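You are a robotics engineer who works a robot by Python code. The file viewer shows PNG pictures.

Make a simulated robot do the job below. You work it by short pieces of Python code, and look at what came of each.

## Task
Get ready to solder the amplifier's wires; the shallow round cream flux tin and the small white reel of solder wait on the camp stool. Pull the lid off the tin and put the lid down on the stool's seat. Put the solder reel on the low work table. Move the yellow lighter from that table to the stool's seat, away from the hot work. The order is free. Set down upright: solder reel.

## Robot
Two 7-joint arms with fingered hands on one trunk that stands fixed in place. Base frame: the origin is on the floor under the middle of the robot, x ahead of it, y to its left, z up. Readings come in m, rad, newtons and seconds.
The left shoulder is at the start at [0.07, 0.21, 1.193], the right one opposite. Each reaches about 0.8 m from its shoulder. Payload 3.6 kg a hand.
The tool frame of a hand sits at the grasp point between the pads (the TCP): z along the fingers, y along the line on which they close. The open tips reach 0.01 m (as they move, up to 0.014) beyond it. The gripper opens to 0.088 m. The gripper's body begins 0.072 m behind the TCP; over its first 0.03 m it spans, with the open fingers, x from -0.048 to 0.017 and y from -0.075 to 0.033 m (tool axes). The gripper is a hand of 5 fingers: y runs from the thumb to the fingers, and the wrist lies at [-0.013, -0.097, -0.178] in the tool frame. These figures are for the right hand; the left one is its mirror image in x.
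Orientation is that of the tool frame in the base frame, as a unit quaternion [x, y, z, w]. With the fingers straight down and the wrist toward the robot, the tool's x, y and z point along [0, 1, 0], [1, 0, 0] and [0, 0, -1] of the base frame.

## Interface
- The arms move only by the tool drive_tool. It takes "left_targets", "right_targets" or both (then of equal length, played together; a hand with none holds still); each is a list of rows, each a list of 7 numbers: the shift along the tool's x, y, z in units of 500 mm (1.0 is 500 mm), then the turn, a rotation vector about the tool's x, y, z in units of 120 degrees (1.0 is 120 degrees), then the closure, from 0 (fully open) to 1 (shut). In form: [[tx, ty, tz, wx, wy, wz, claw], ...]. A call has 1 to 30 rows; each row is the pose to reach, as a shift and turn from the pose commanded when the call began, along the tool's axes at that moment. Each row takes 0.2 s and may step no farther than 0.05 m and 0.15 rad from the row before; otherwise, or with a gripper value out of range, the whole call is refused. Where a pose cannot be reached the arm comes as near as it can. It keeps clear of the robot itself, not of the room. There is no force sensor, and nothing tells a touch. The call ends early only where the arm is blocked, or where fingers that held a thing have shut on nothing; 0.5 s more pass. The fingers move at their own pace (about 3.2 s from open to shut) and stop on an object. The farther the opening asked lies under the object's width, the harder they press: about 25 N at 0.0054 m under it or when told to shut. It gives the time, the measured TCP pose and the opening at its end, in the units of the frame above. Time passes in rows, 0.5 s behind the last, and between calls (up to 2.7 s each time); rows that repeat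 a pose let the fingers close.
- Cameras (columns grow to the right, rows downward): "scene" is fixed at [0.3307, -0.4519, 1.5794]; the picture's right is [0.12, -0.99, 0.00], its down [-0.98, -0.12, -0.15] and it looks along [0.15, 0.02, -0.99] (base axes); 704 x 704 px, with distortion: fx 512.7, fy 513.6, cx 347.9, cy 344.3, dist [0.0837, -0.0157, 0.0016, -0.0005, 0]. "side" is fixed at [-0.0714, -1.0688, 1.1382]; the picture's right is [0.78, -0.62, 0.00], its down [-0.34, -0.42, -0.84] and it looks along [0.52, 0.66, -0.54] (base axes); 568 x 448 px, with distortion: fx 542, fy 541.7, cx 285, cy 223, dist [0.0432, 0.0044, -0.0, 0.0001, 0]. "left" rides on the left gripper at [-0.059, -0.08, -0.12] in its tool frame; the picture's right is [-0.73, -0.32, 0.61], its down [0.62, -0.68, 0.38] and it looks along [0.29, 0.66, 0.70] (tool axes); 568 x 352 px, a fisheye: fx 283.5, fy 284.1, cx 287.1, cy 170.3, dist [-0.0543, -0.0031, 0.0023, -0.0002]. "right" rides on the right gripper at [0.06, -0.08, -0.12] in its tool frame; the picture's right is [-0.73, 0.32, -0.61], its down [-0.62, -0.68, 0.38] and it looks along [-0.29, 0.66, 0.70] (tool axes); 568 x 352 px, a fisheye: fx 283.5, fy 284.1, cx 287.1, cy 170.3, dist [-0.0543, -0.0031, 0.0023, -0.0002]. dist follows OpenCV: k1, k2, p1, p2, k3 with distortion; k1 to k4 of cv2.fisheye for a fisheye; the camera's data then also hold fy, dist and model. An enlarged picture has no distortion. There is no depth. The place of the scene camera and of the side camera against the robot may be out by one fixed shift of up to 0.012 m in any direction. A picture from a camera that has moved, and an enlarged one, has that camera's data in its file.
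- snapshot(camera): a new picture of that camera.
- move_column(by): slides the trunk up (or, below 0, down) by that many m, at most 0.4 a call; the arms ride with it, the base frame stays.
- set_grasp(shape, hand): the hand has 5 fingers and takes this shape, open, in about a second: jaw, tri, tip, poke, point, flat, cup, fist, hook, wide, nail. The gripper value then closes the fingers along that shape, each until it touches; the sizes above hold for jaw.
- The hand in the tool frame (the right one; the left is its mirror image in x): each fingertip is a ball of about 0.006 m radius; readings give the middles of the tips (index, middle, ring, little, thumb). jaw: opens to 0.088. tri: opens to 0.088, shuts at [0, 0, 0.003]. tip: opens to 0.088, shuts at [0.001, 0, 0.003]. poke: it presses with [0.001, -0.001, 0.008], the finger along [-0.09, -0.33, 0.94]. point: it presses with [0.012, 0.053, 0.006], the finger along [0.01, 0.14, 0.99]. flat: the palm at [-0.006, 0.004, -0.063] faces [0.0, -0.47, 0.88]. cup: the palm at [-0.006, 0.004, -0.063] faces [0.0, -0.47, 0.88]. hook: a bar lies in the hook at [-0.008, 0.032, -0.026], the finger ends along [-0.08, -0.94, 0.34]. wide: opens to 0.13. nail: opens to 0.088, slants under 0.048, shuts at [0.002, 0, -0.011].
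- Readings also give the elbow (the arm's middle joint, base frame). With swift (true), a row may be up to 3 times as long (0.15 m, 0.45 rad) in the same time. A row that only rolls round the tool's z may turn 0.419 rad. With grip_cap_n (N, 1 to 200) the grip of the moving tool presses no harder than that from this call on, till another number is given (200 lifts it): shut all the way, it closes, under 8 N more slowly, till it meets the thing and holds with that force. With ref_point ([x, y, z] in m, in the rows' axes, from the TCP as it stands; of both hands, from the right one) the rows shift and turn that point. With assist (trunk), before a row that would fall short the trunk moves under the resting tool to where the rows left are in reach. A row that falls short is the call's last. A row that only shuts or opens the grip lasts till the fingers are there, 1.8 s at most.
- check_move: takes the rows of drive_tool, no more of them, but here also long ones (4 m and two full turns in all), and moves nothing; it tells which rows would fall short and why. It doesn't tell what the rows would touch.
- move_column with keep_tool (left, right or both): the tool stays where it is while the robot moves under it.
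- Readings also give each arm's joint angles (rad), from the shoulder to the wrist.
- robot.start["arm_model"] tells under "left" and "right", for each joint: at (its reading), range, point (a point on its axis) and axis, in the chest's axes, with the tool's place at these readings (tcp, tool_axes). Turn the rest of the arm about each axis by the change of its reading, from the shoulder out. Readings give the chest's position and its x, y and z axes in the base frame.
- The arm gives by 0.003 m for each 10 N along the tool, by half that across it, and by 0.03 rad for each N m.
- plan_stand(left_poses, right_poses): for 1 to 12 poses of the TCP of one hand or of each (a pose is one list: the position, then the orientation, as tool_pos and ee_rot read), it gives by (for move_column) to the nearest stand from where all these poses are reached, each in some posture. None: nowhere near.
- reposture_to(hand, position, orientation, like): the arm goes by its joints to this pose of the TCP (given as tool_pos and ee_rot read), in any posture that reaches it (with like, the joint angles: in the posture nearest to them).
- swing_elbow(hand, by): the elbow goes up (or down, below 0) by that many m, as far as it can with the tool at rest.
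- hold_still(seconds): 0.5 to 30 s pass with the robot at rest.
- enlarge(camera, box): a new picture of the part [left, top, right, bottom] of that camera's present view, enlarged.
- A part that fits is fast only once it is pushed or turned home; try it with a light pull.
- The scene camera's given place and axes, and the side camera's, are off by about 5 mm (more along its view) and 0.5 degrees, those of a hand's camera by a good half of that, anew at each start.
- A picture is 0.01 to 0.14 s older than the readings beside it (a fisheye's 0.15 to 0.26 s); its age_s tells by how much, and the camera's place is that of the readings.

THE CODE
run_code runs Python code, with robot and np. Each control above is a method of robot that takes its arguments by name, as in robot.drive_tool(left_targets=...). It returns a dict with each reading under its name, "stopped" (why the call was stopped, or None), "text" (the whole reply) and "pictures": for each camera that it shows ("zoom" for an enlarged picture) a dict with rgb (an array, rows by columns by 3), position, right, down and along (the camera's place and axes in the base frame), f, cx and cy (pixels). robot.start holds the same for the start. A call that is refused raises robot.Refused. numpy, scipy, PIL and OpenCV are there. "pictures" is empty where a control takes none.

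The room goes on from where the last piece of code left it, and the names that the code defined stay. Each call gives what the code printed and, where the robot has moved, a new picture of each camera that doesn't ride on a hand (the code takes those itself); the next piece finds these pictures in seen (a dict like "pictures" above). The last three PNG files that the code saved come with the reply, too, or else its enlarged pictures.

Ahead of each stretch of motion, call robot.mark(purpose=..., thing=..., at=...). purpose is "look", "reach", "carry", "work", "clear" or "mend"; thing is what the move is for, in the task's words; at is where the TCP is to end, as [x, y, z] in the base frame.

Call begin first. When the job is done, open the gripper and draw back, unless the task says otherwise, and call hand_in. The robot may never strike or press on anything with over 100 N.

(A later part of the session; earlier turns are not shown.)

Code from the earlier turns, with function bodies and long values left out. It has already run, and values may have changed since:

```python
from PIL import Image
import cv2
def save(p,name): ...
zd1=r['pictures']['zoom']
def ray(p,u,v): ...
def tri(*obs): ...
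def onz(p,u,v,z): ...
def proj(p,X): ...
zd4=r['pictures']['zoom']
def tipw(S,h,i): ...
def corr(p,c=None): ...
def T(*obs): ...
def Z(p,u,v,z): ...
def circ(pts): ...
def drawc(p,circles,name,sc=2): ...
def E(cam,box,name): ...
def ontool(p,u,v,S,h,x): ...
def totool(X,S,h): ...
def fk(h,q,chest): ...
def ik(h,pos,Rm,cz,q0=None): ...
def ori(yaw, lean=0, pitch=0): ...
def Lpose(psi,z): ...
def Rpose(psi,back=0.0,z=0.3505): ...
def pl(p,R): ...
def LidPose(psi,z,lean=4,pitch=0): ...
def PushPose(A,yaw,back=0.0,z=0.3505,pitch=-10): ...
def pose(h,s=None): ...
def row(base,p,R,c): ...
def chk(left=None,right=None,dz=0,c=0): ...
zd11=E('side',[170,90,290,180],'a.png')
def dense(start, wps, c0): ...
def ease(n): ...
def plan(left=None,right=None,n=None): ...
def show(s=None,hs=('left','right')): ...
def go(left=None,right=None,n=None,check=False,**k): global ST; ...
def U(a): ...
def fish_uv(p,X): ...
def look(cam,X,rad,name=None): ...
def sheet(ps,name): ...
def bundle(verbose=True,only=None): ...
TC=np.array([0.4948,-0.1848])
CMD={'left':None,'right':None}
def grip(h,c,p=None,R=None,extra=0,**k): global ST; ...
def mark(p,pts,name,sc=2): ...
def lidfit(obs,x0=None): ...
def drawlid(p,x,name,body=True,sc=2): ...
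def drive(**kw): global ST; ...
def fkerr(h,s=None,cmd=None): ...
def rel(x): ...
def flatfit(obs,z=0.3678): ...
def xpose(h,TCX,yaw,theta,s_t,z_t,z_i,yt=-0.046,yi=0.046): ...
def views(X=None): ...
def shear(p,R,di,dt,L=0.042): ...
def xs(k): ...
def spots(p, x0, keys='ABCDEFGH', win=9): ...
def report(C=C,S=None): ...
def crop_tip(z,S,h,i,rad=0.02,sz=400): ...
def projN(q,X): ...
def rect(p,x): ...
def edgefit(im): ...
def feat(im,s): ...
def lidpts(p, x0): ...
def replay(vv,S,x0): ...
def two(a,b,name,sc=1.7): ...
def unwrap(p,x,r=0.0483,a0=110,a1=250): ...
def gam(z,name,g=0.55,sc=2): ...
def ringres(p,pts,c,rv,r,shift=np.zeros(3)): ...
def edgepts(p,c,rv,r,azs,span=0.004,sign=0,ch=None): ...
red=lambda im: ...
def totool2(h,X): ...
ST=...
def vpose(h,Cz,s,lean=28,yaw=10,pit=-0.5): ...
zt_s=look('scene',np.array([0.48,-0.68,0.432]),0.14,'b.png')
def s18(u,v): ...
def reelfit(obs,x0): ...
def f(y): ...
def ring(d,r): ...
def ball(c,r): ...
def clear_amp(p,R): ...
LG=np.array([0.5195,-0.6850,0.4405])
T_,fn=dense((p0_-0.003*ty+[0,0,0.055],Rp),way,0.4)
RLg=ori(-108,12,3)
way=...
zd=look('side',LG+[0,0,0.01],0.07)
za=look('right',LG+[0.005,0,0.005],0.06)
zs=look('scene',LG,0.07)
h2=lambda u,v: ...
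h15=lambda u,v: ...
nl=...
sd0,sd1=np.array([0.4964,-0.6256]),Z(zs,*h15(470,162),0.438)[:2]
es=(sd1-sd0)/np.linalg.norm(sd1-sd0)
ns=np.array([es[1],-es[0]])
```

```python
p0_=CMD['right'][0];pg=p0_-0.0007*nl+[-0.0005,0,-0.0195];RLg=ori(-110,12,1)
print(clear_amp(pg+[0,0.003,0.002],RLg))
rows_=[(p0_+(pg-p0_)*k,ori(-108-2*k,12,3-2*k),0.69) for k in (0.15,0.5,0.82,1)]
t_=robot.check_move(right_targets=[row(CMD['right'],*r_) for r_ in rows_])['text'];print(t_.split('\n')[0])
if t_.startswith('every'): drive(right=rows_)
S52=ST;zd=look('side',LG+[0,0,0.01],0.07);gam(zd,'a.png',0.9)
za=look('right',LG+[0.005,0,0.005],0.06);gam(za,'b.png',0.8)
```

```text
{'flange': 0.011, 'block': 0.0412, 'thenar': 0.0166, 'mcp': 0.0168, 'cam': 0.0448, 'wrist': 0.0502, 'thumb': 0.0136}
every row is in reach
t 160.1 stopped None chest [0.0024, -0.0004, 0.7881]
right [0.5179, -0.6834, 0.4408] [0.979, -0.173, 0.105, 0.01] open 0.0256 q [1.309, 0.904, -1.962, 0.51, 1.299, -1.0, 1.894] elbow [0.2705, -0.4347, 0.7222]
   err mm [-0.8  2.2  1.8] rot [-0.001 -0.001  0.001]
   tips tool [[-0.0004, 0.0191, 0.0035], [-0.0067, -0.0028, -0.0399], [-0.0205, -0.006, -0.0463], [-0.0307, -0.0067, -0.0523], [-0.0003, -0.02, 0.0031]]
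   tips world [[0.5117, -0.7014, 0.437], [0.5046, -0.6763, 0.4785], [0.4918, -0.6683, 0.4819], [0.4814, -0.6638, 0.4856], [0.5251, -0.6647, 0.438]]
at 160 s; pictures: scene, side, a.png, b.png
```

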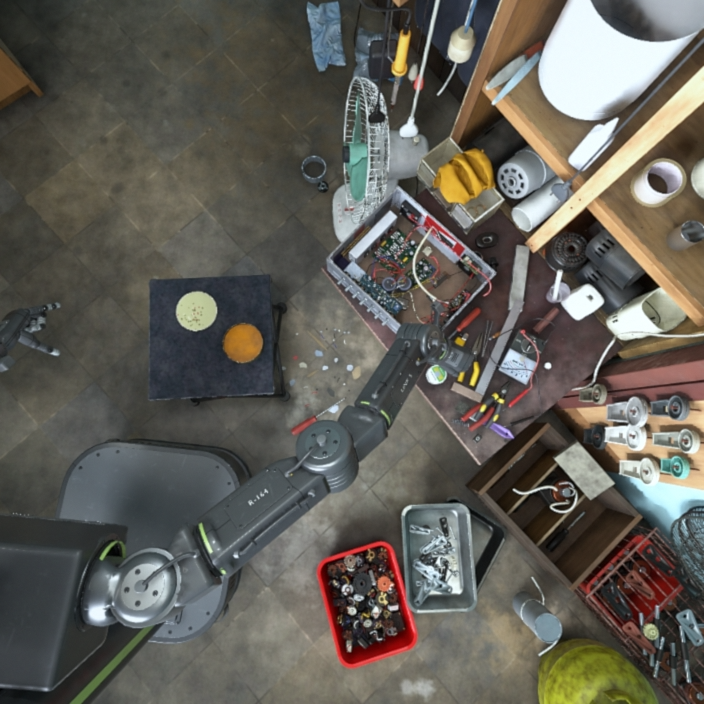

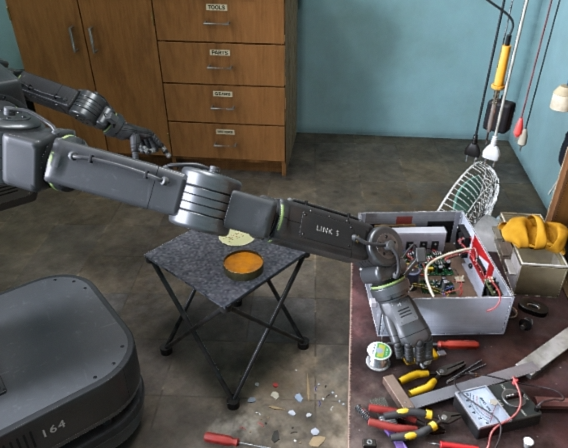

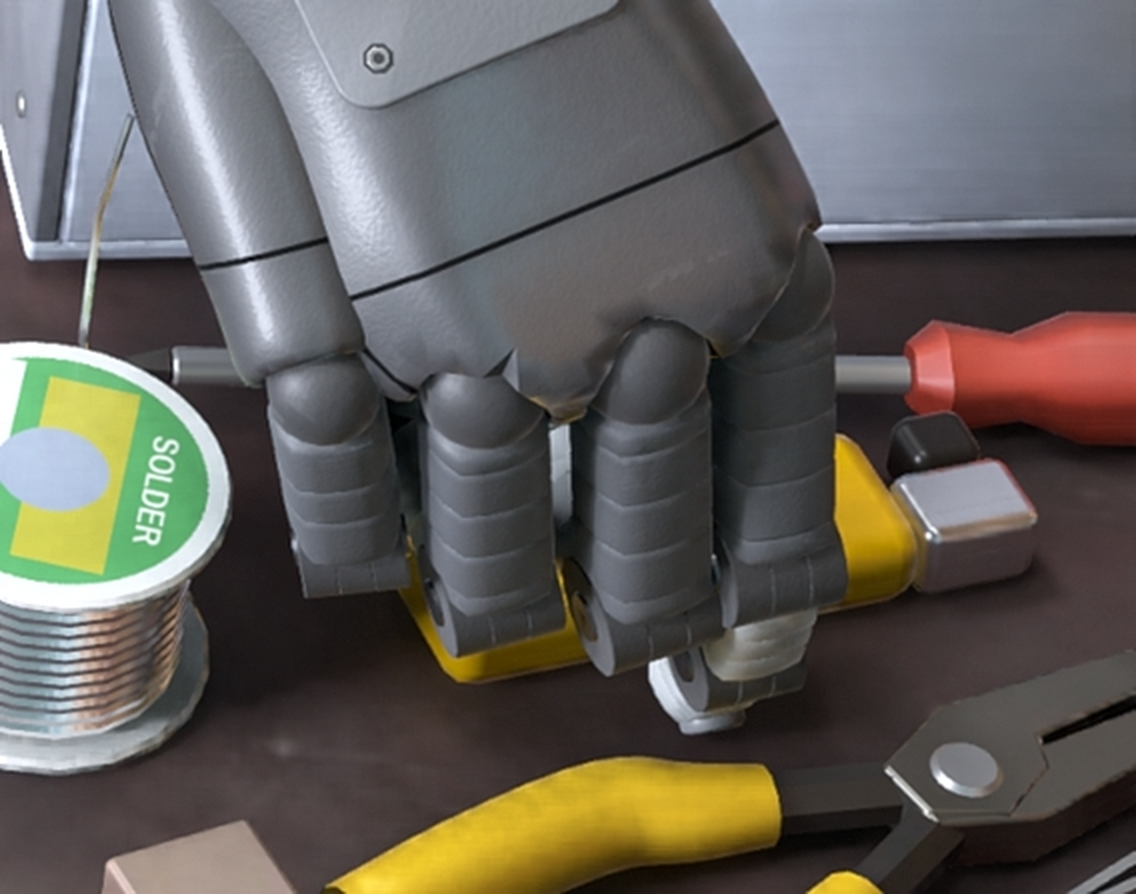

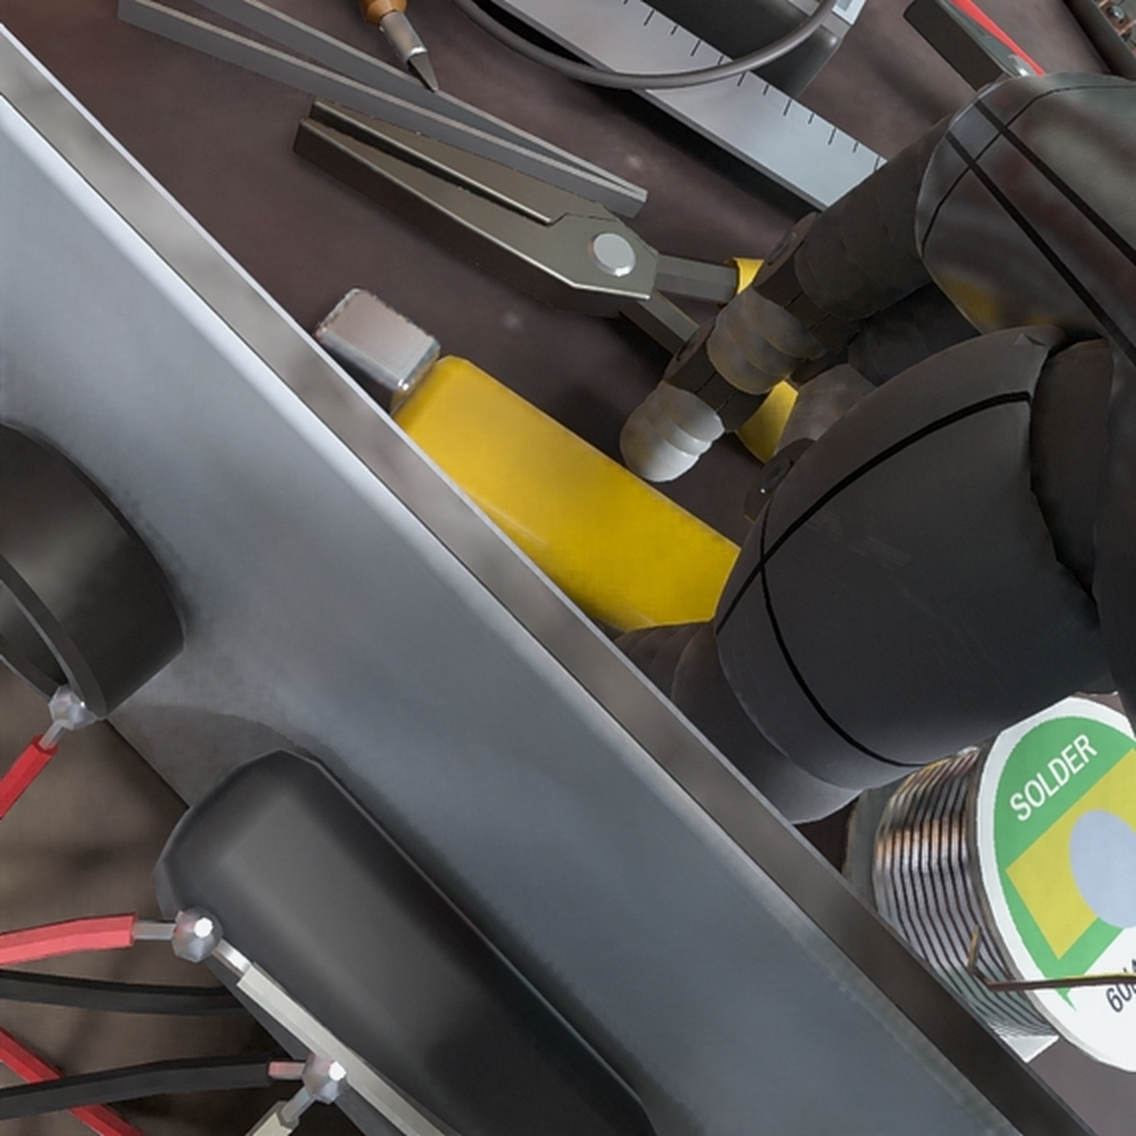

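```python
Xi=T((za,*h2(660,440)),(zd,*h2(694,684)));Xh=T((za,*h2(357,290)),(zd,*h2(1036,513)));print(Xi,Xh)
dz=float(np.clip(Xh[0][2]-0.0036-Xi[0][2],-0.002,0));print(dz)
pg=CMD['right'][0]+[0,0,dz]
drive(right=[(pg,RLg,0.69),(pg,RLg,1.0)] if dz<-0.0005 else [(pg,RLg,1.0)],grip_cap_n=10)
if 0.008<ST['right_opening']<0.024:
    robot.mark(purpose='carry',thing='yellow lighter',at=[0.43,-0.08,0.352])
    drive(right=[(pg+[0,0,0.006],RLg,1.0),(pg+[0,0,0.018],RLg,1.0),(pg+[0,-0.001,0.035],RLg,1.0)])
S53=ST;P_=pose('right')[0];zd=look('side',P_,0.07);gam(zd,'a.png',0.9)
za=look('right',P_,0.06);gam(za,'b.png',0.8)
```

```text
(array([ 0.5124, -0.7011,  0.4366]), [0.0001, 0.0001]) (array([ 0.5596, -0.7104,  0.441 ]), [0.0008, 0.0008])
0.0
t 161.7 stopped None chest [0.0025, -0.0005, 0.788]
right [0.5179, -0.6834, 0.4407] [0.979, -0.173, 0.105, 0.01] open 0.0182 q [1.309, 0.904, -1.962, 0.51, 1.299, -1.0, 1.894] elbow [0.2705, -0.4347, 0.7222]
   err mm [-0.8  2.2  1.7] rot [-0.001 -0.001  0.001]
   tips tool [[-0.0002, 0.0148, 0.0028], [-0.0066, -0.003, -0.0466], [-0.0207, -0.0061, -0.0518], [-0.0297, -0.0061, -0.0569], [-0.0001, -0.0148, 0.0011]]
   tips world [[0.5132, -0.6974, 0.4377], [0.5034, -0.6758, 0.4849], [0.4905, -0.6678, 0.4871], [0.4812, -0.6645, 0.4902], [0.5231, -0.6695, 0.4399]]
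t 162.9 stopped None chest [0.0025, -0.0006, 0.7883]
right [0.516, -0.6843, 0.4743] [0.979, -0.173, 0.105, 0.01] open 0.0184 q [1.457, 0.984, -2.061, 0.672, 1.285, -1.059, 1.936] elbow [0.2605, -0.4524, 0.7519]
   err mm [-2.7  2.3  0.3] rot [-0.001 -0.001  0.001]
   tips tool [[-0.0002, 0.0148, 0.0028], [-0.0066, -0.003, -0.0466], [-0.0214, -0.0041, -0.0528], [-0.0296, -0.0063, -0.0565], [-0.0001, -0.0148, 0.0011]]
   tips world [[0.5113, -0.6983, 0.4713], [0.5015, -0.6767, 0.5185], [0.4871, -0.6703, 0.5215], [0.4795, -0.6652, 0.5235], [0.5212, -0.6704, 0.4735]]
at 163 s; pictures: scene, side, a.png, b.png
```

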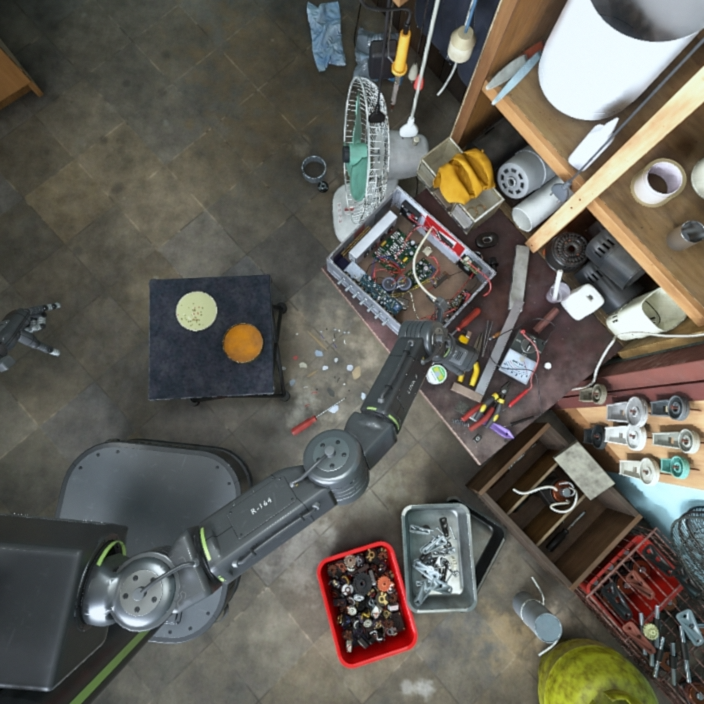

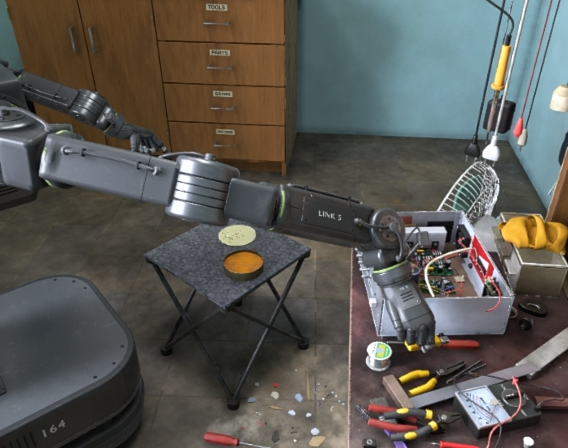

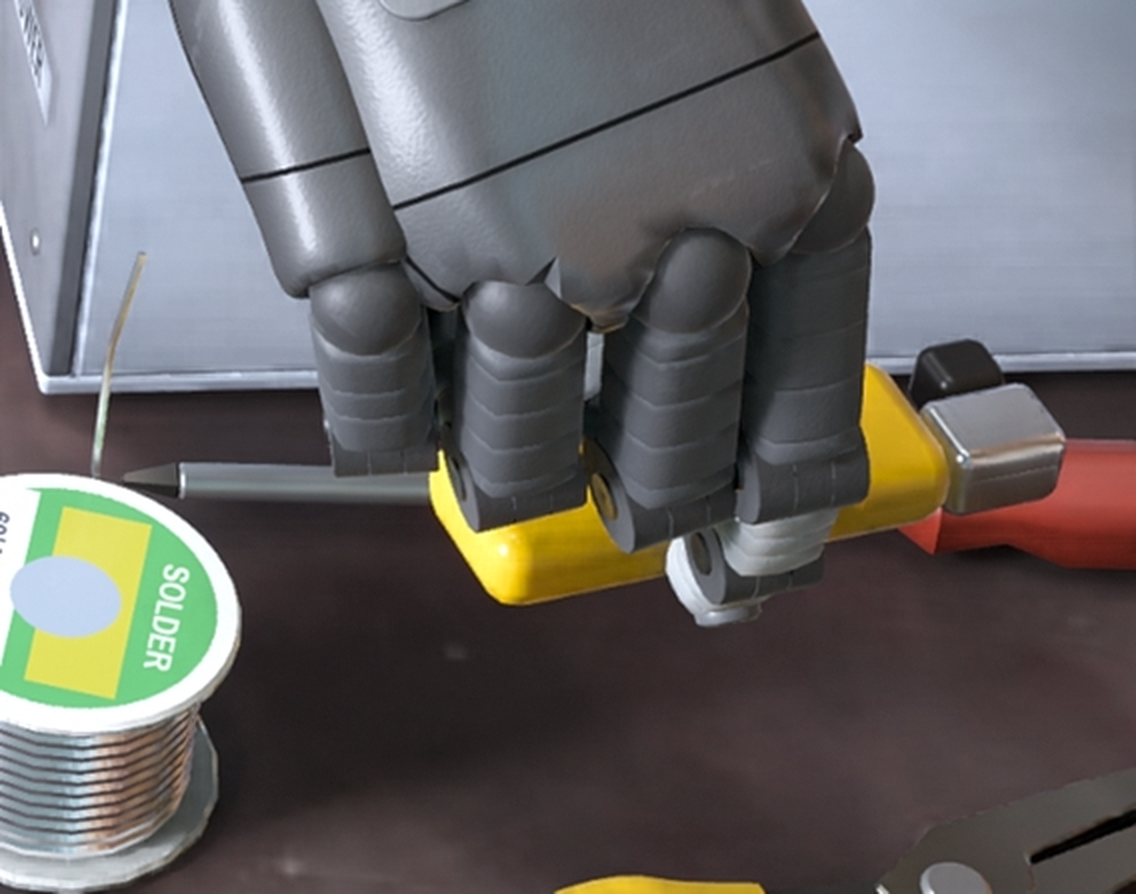

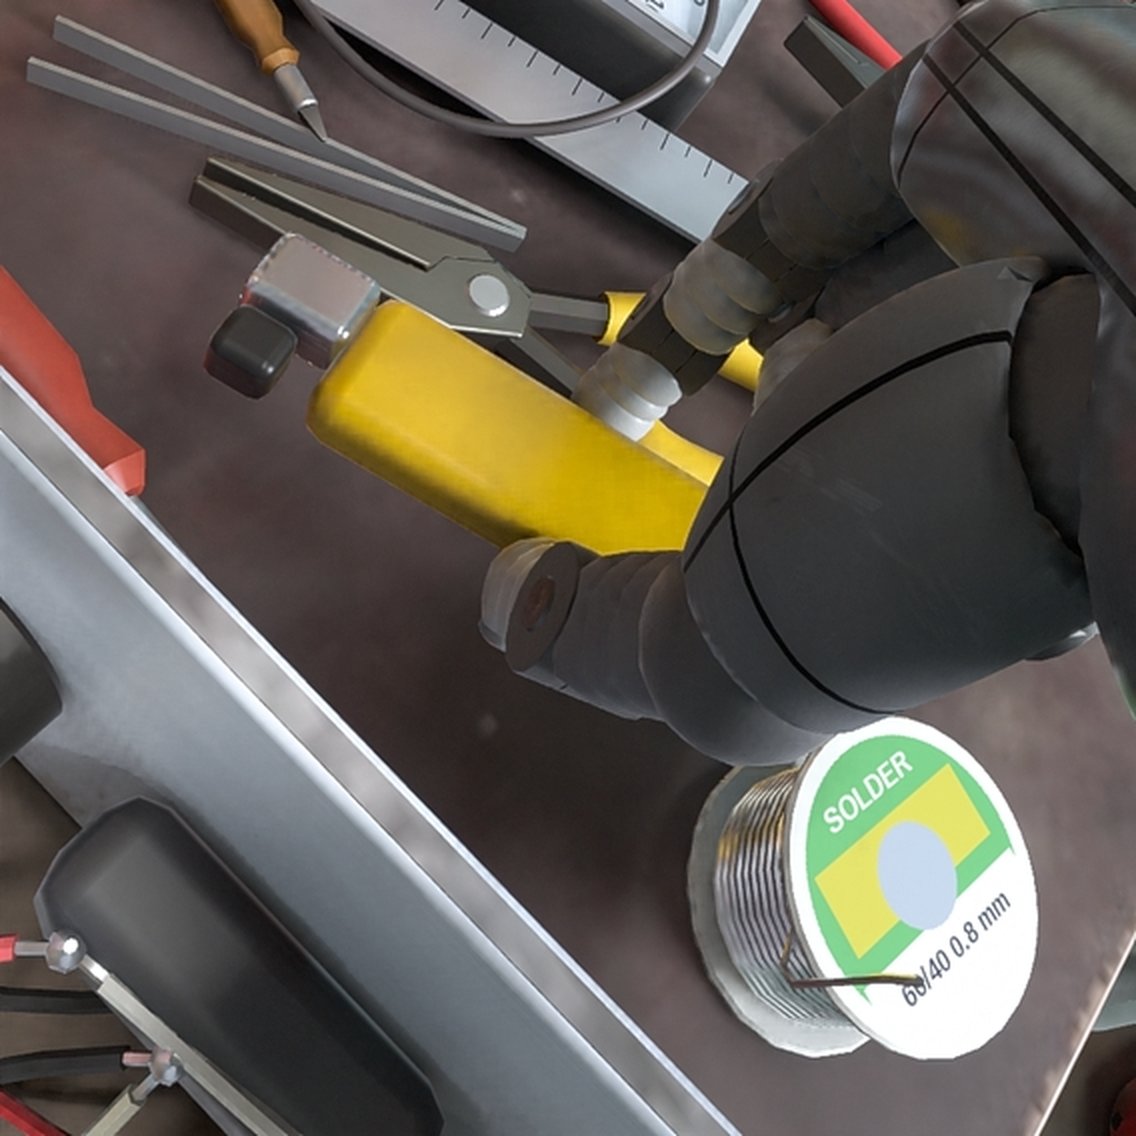

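```python
LPp=np.array([0.432,-0.077,0.3515]);RLp=ori(-5,12,1)
robot.mark(purpose='carry',thing='yellow lighter',at=LPp.tolist())
go(right=[(np.array([0.502,-0.682,0.545]),ori(-100,12,1),1.0,2),(np.array([0.44,-0.60,0.56]),ori(-82,12,1),1.0),(np.array([0.42,-0.35,0.50]),ori(-42,12,1),1.0),(np.array([0.43,-0.11,0.41]),ori(-9,12,1),1.0),(LPp+[0,0,0.010],RLp,1.0,2.5)])
S54=ST;P_=pose('right')[0];zd=look('side',P_,0.07);gam(zd,'a.png',0.8)
za=look('right',P_,0.06);gam(za,'b.png',0.8);zl=look('left',P_,0.07);gam(zl,'c.png',0.8)
```

```text
t 168.5 stopped None chest [0.0017, -0.0, 0.7868]
right [0.4326, -0.0774, 0.3612] [0.735, 0.67, 0.071, -0.075] open 0.0172 q [1.285, 0.59, -2.149, 1.984, 0.223, -1.089, 2.173] elbow [0.3217, -0.3638, 0.6965]
   err mm [ 0.6 -0.4 -0.3] rot [-0.003 -0.002 -0.004]
   tips tool [[-0.0002, 0.0148, 0.0028], [-0.0071, -0.0034, -0.0485], [-0.0218, -0.0042, -0.0543], [-0.0303, -0.0054, -0.0573], [0.0003, -0.0146, 0.0026]]
   tips world [[0.4473, -0.0784, 0.3582], [0.4284, -0.094, 0.4073], [0.4262, -0.1094, 0.4099], [0.4242, -0.1182, 0.4112], [0.4181, -0.0752, 0.3589]]
at 168 s; pictures: scene, side, a.png, b.png, c.png
```

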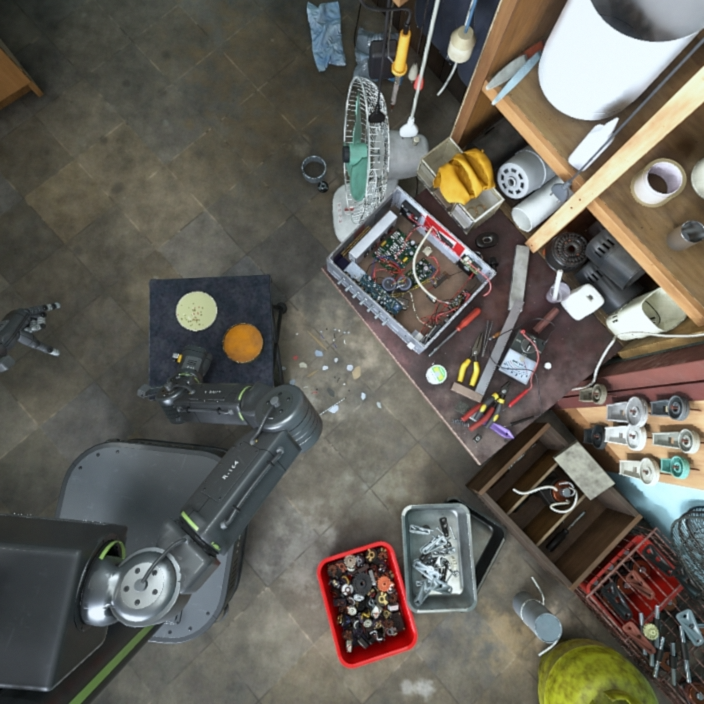

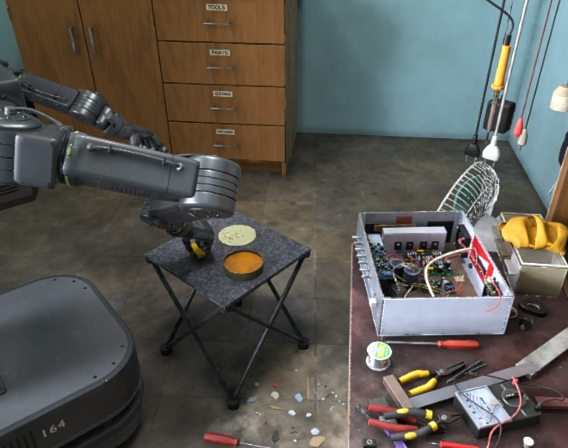

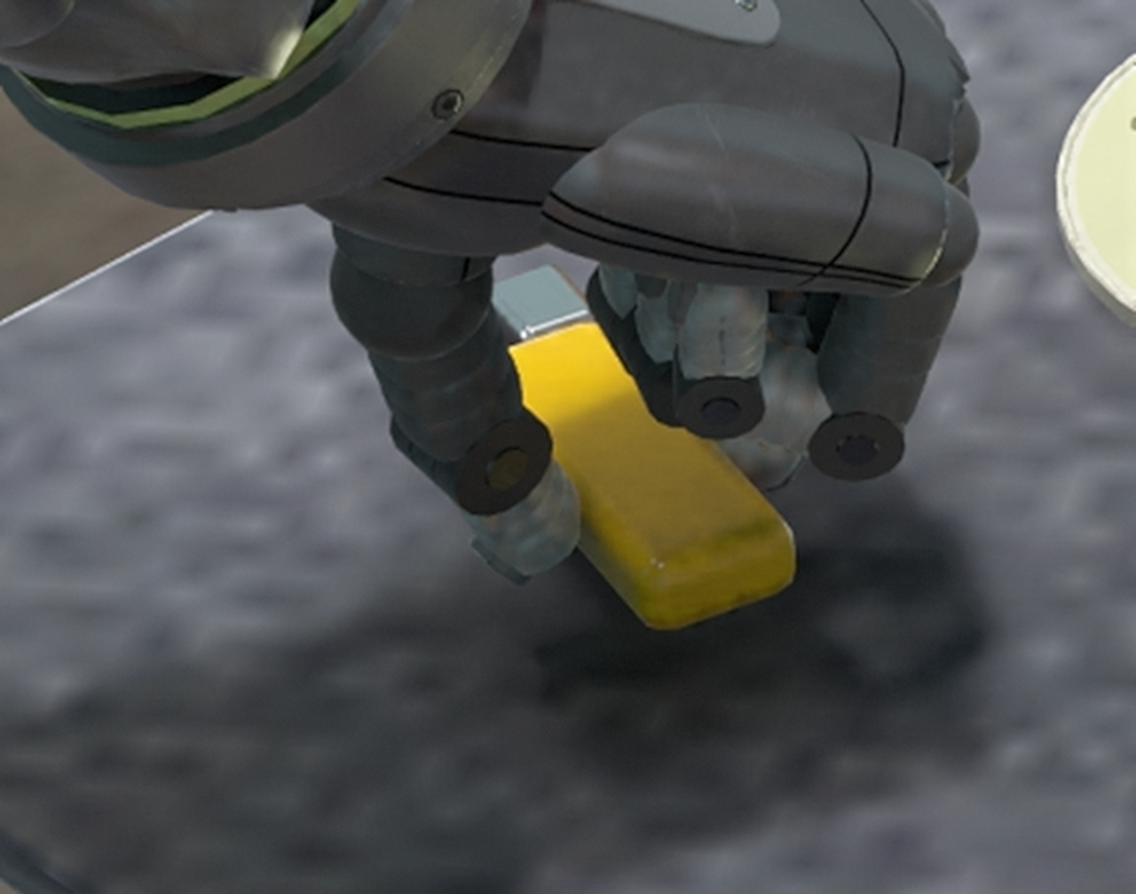

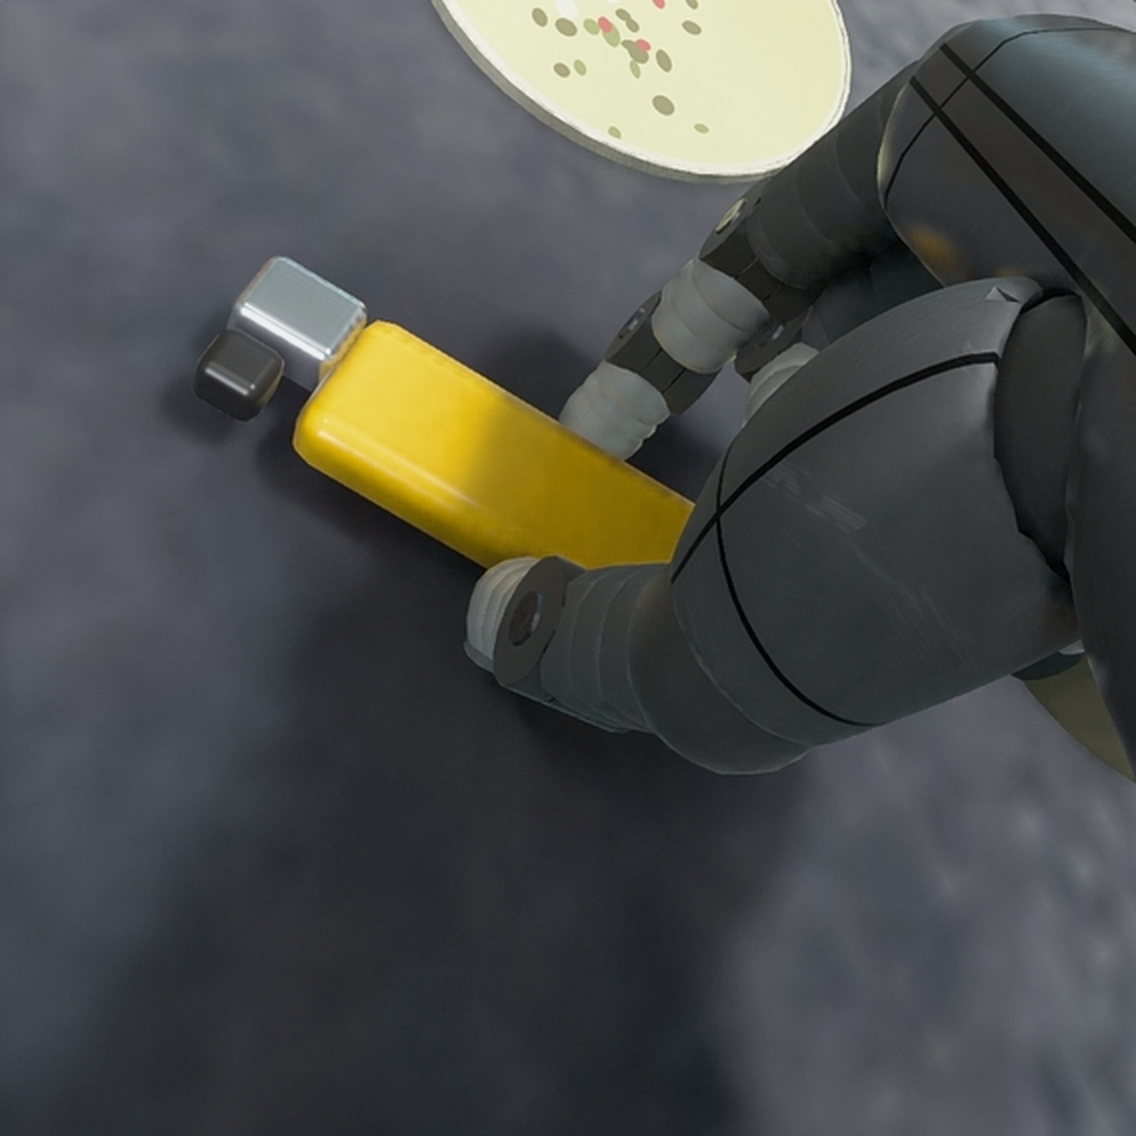

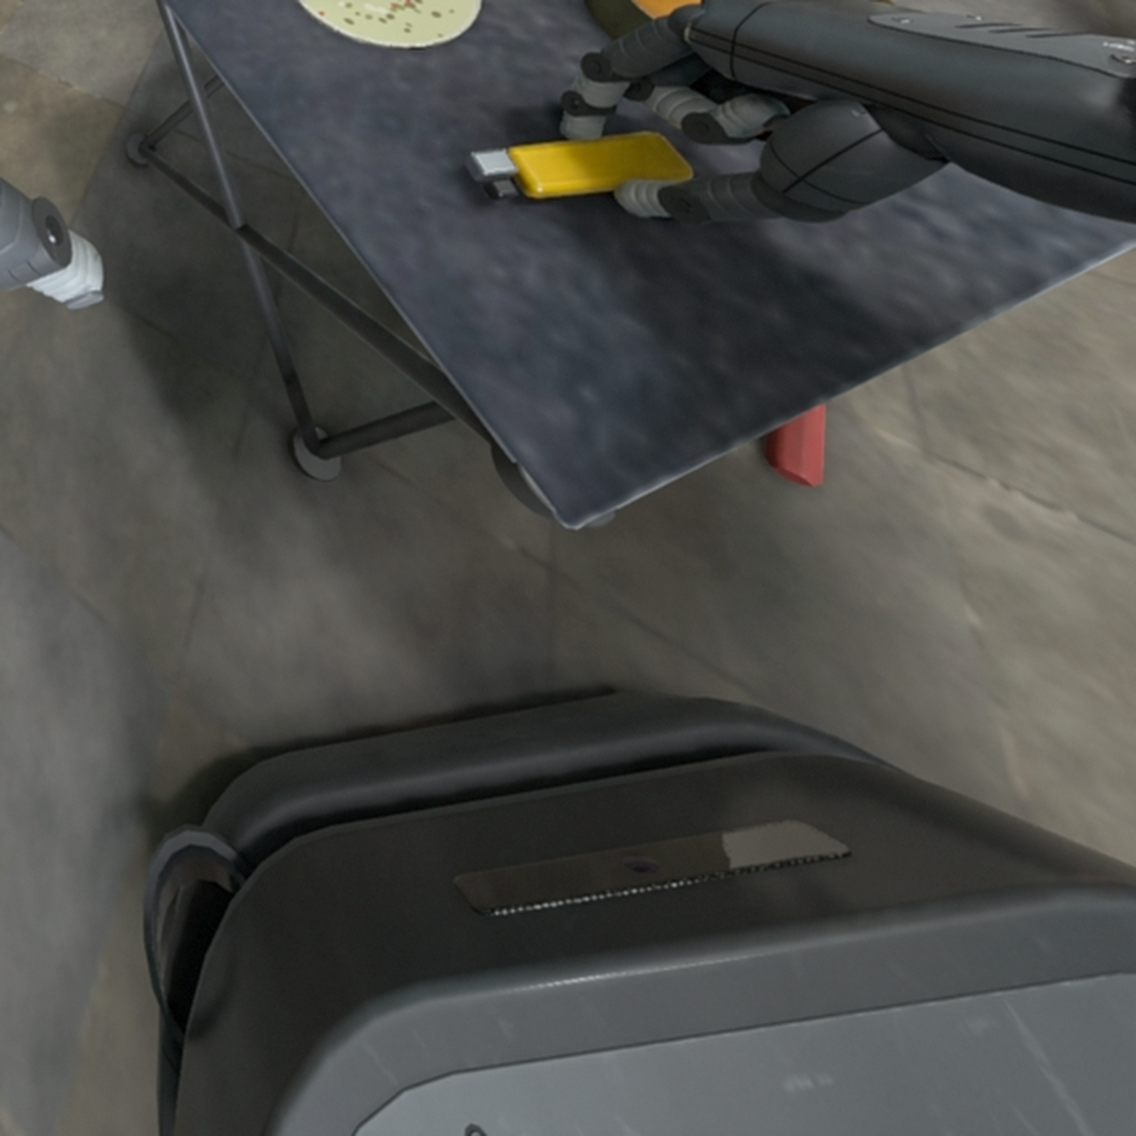

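```python
p0_=CMD['right'][0];pd=p0_-[0,0,0.0103]
drive(right=[(p0_-[0,0,0.006],RLp,1.0),(pd,RLp,1.0)])
robot.mark(purpose='clear',thing='yellow lighter',at=[0.40,-0.30,0.53])
drive(right=[(pd,RLp,0.6),(pd+[0,0,0.008],RLp,0.5),(pd+[0,-0.002,0.03],RLp,0.4),(pd+[-0.002,-0.015,0.065],ori(-3,12,1),0.3),(pd+[-0.006,-0.045,0.098],ori(1,13,1),0.2),(pd+[-0.012,-0.085,0.124],ori(5,14,1),0.1),(pd+[-0.018,-0.128,0.145],ori(9,15,1),0),(pd+[-0.024,-0.17,0.162],ori(12,15,1),0),(pd+[-0.029,-0.205,0.173],ori(14,15,1),0),(pd+[-0.032,-0.223,0.178],ori(15,15,1),0)])
z1=look('scene',np.array([0.5,-0.11,0.35]),0.18,'a.png');z2=look('side',np.array([0.5,-0.11,0.35]),0.2,'b.png');z3=look('scene',np.array([0.48,-0.68,0.432]),0.14,'c.png')
```

```text
t 169.2 stopped None chest [0.0017, -0.0, 0.7868]
right [0.4317, -0.0772, 0.3522] [0.735, 0.67, 0.071, -0.075] open 0.0172 q [1.264, 0.586, -2.149, 1.962, 0.206, -1.08, 2.178] elbow [0.3226, -0.3606, 0.6901]
   err mm [-0.3 -0.2  1. ] rot [-0.003 -0.002 -0.004]
   tips tool [[-0.0002, 0.0148, 0.0028], [-0.0071, -0.0034, -0.0485], [-0.0218, -0.0042, -0.0543], [-0.0303, -0.0054, -0.0573], [0.0003, -0.0146, 0.0026]]
   tips world [[0.4464, -0.0782, 0.3492], [0.4275, -0.0938, 0.3983], [0.4253, -0.1092, 0.4009], [0.4233, -0.118, 0.4022], [0.4172, -0.075, 0.3499]]
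t 172.8 stopped None chest [0.0008, -0.0009, 0.7872]
right [0.4002, -0.2994, 0.5313] [0.604, 0.786, 0.074, -0.109] open 0.0826 q [1.749, 1.648, -2.056, 2.232, 1.354, -0.66, 0.443] elbow [0.0745, -0.5198, 0.7728]
   err mm [0.2 0.6 2.1] rot [ 0.003 -0.002  0.001]
   tips tool [[0.0003, 0.0499, 0.0018], [-0.0071, -0.003, -0.0397], [-0.0209, -0.0043, -0.0472], [-0.03, -0.0071, -0.0514], [-0.0006, -0.0497, 0.0004]]
   tips world [[0.4482, -0.2857, 0.5289], [0.4023, -0.3167, 0.5678], [0.4051, -0.3317, 0.5715], [0.405, -0.342, 0.5732], [0.3523, -0.3128, 0.5315]]
at 173 s; pictures: scene, side, a.png, b.png, c.png
```

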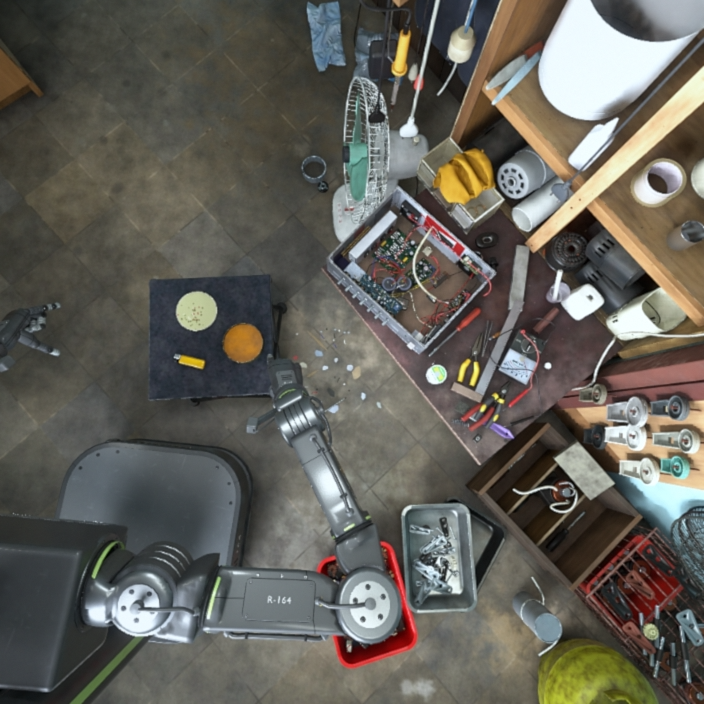

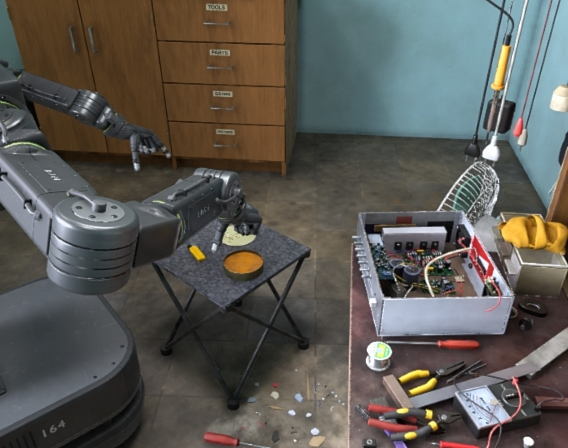

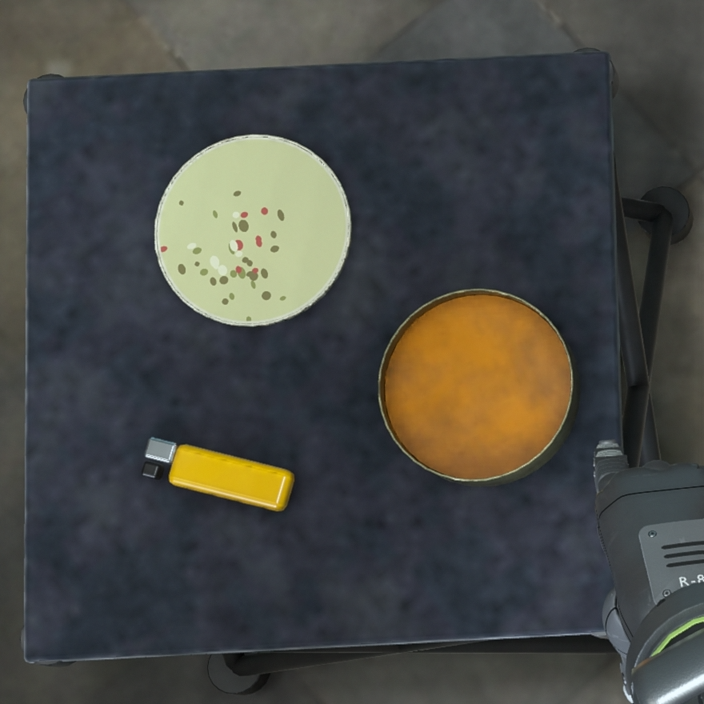

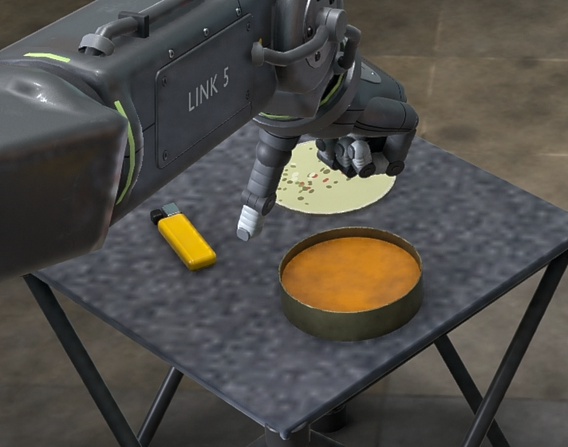

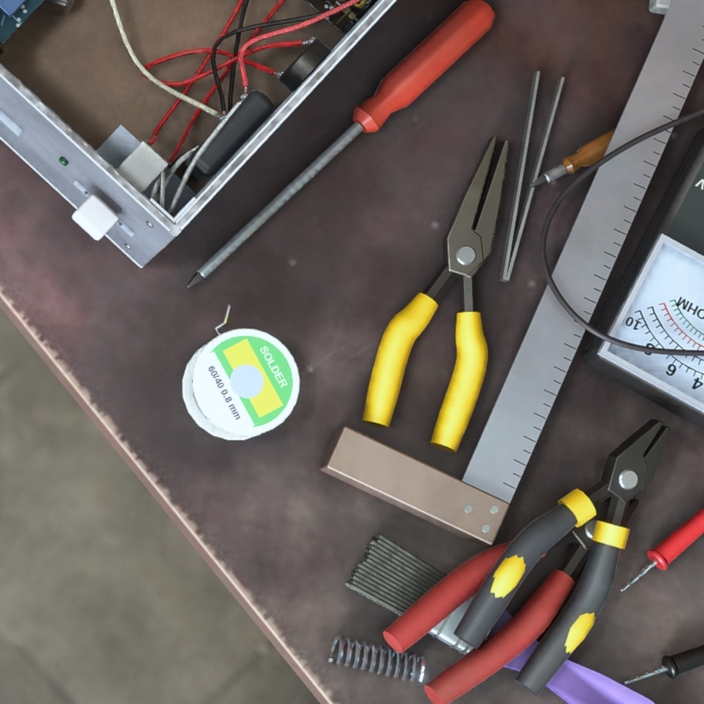

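```python
a0=robot.start['pictures']['scene']['rgb'].astype('f4');a1=seen['scene']['rgb'].astype('f4')
df=np.abs(cv2.GaussianBlur(a1*a0.mean()/a1.mean()-a0,(0,0),1)).max(2)
Image.fromarray(np.hstack([a0.astype('u1'),np.dstack([np.clip(df*5,0,255).astype('u1')]*3)])).save('a.png')
cb_=circ([Z(z1,u,v,0.367) for u,v in [(378,385),(476,289),(574,385),(476,482),(407,317),(545,317)]])[0];print(cb_,np.linalg.norm(cb_-TC))
zt=look('side',np.r_[cb_,0.355],0.08)
def strip(p,c):
    A,Zz=np.meshgrid(np.radians(np.linspace(170,305,1350)),np.arange(0.359,0.3415,-0.0001));X=np.stack([c[0]+0.048*np.cos(A),c[1]+0.048*np.sin(A),Zz],-1)
    u,v=projN(corr(p),X);g=cv2.remap(p['rgb'].astype('f4').mean(2),u.astype('f4'),v.astype('f4'),cv2.INTER_CUBIC)
    g=np.log(g+3);g=cv2.GaussianBlur(g,(0,0),6)-cv2.GaussianBlur(g,(0,0),sigmaX=70,sigmaY=6);return np.clip(128+g*1800,0,255).astype('u1')
ims=[strip(p,TC) for p in (zd1,zd4,zd11)]+[strip(zt,cb_)]
Image.fromarray(np.vstack(ims)).save('b.png');save(zt,'c.png')
```

```text
[ 0.4907 -0.1907] 0.007184705978674433
at 173 s; pictures: a.png, b.png, c.png
```

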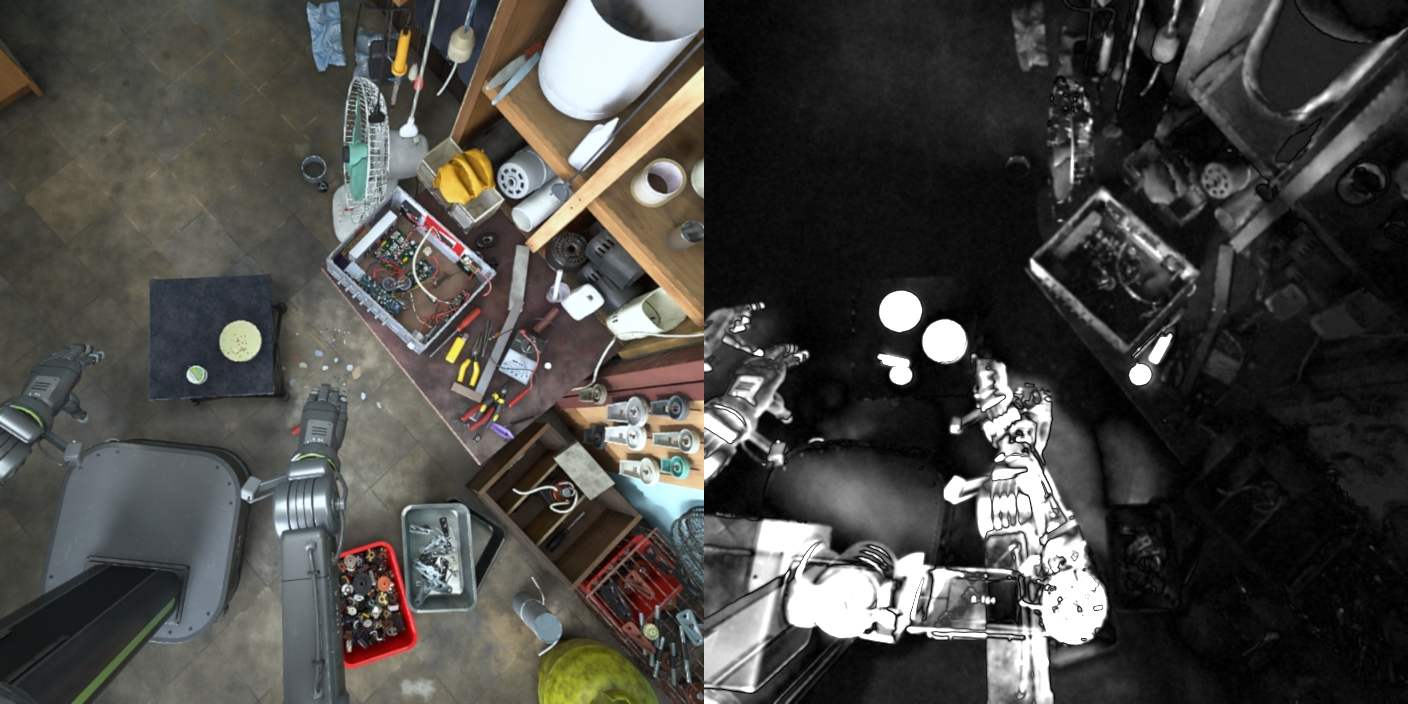

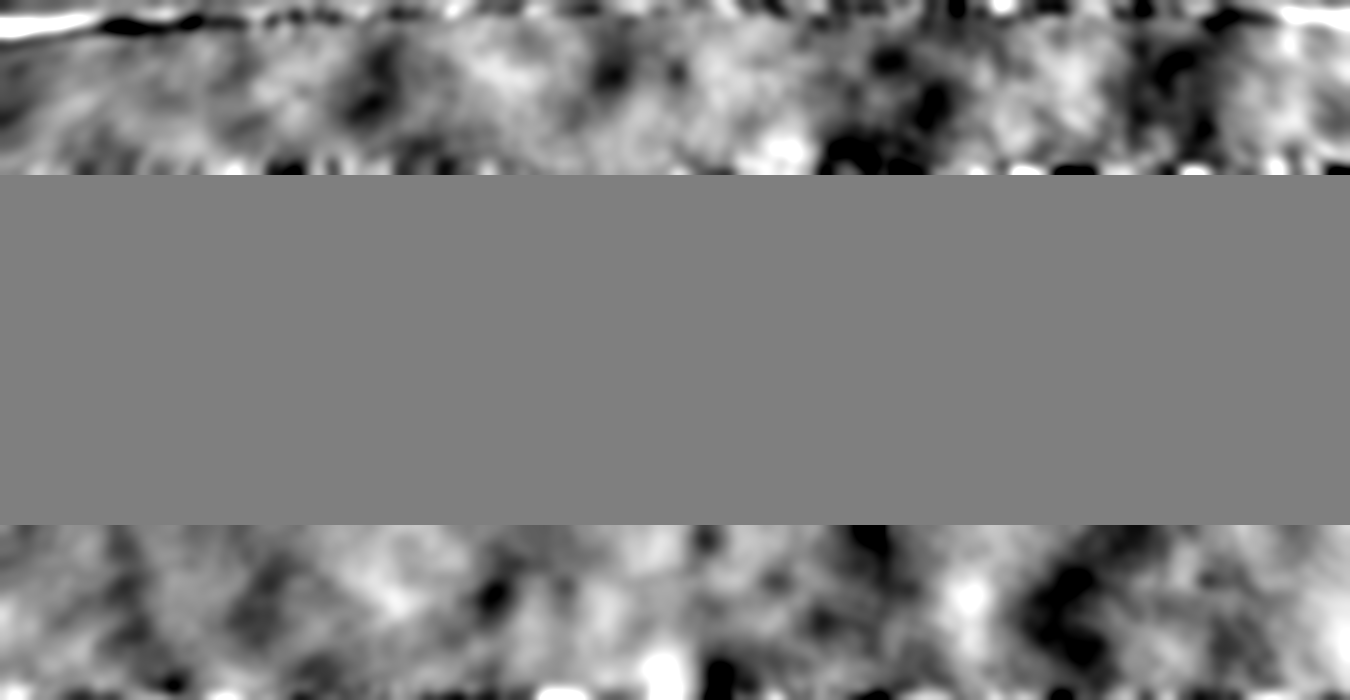

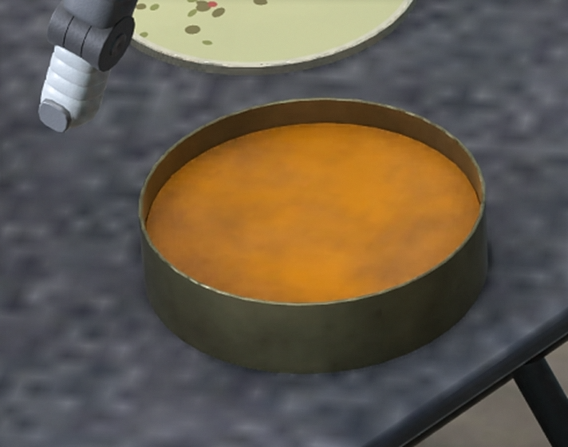

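```python
print(Z(zt_s,*s18(347,525),0.438)-Z(z3,187,288,0.438))
Image.fromarray(np.hstack([zt_s['rgb'],z3['rgb'],(0.5*zt_s['rgb']+0.5*z3['rgb']).astype('u1')])).save('a.png')
```

```text
[-0.0011 -0.0023  0.    ]
at 173 s; pictures: none, as the robot has not moved
```

Request:
hand_in()

```text
Handed in.
```

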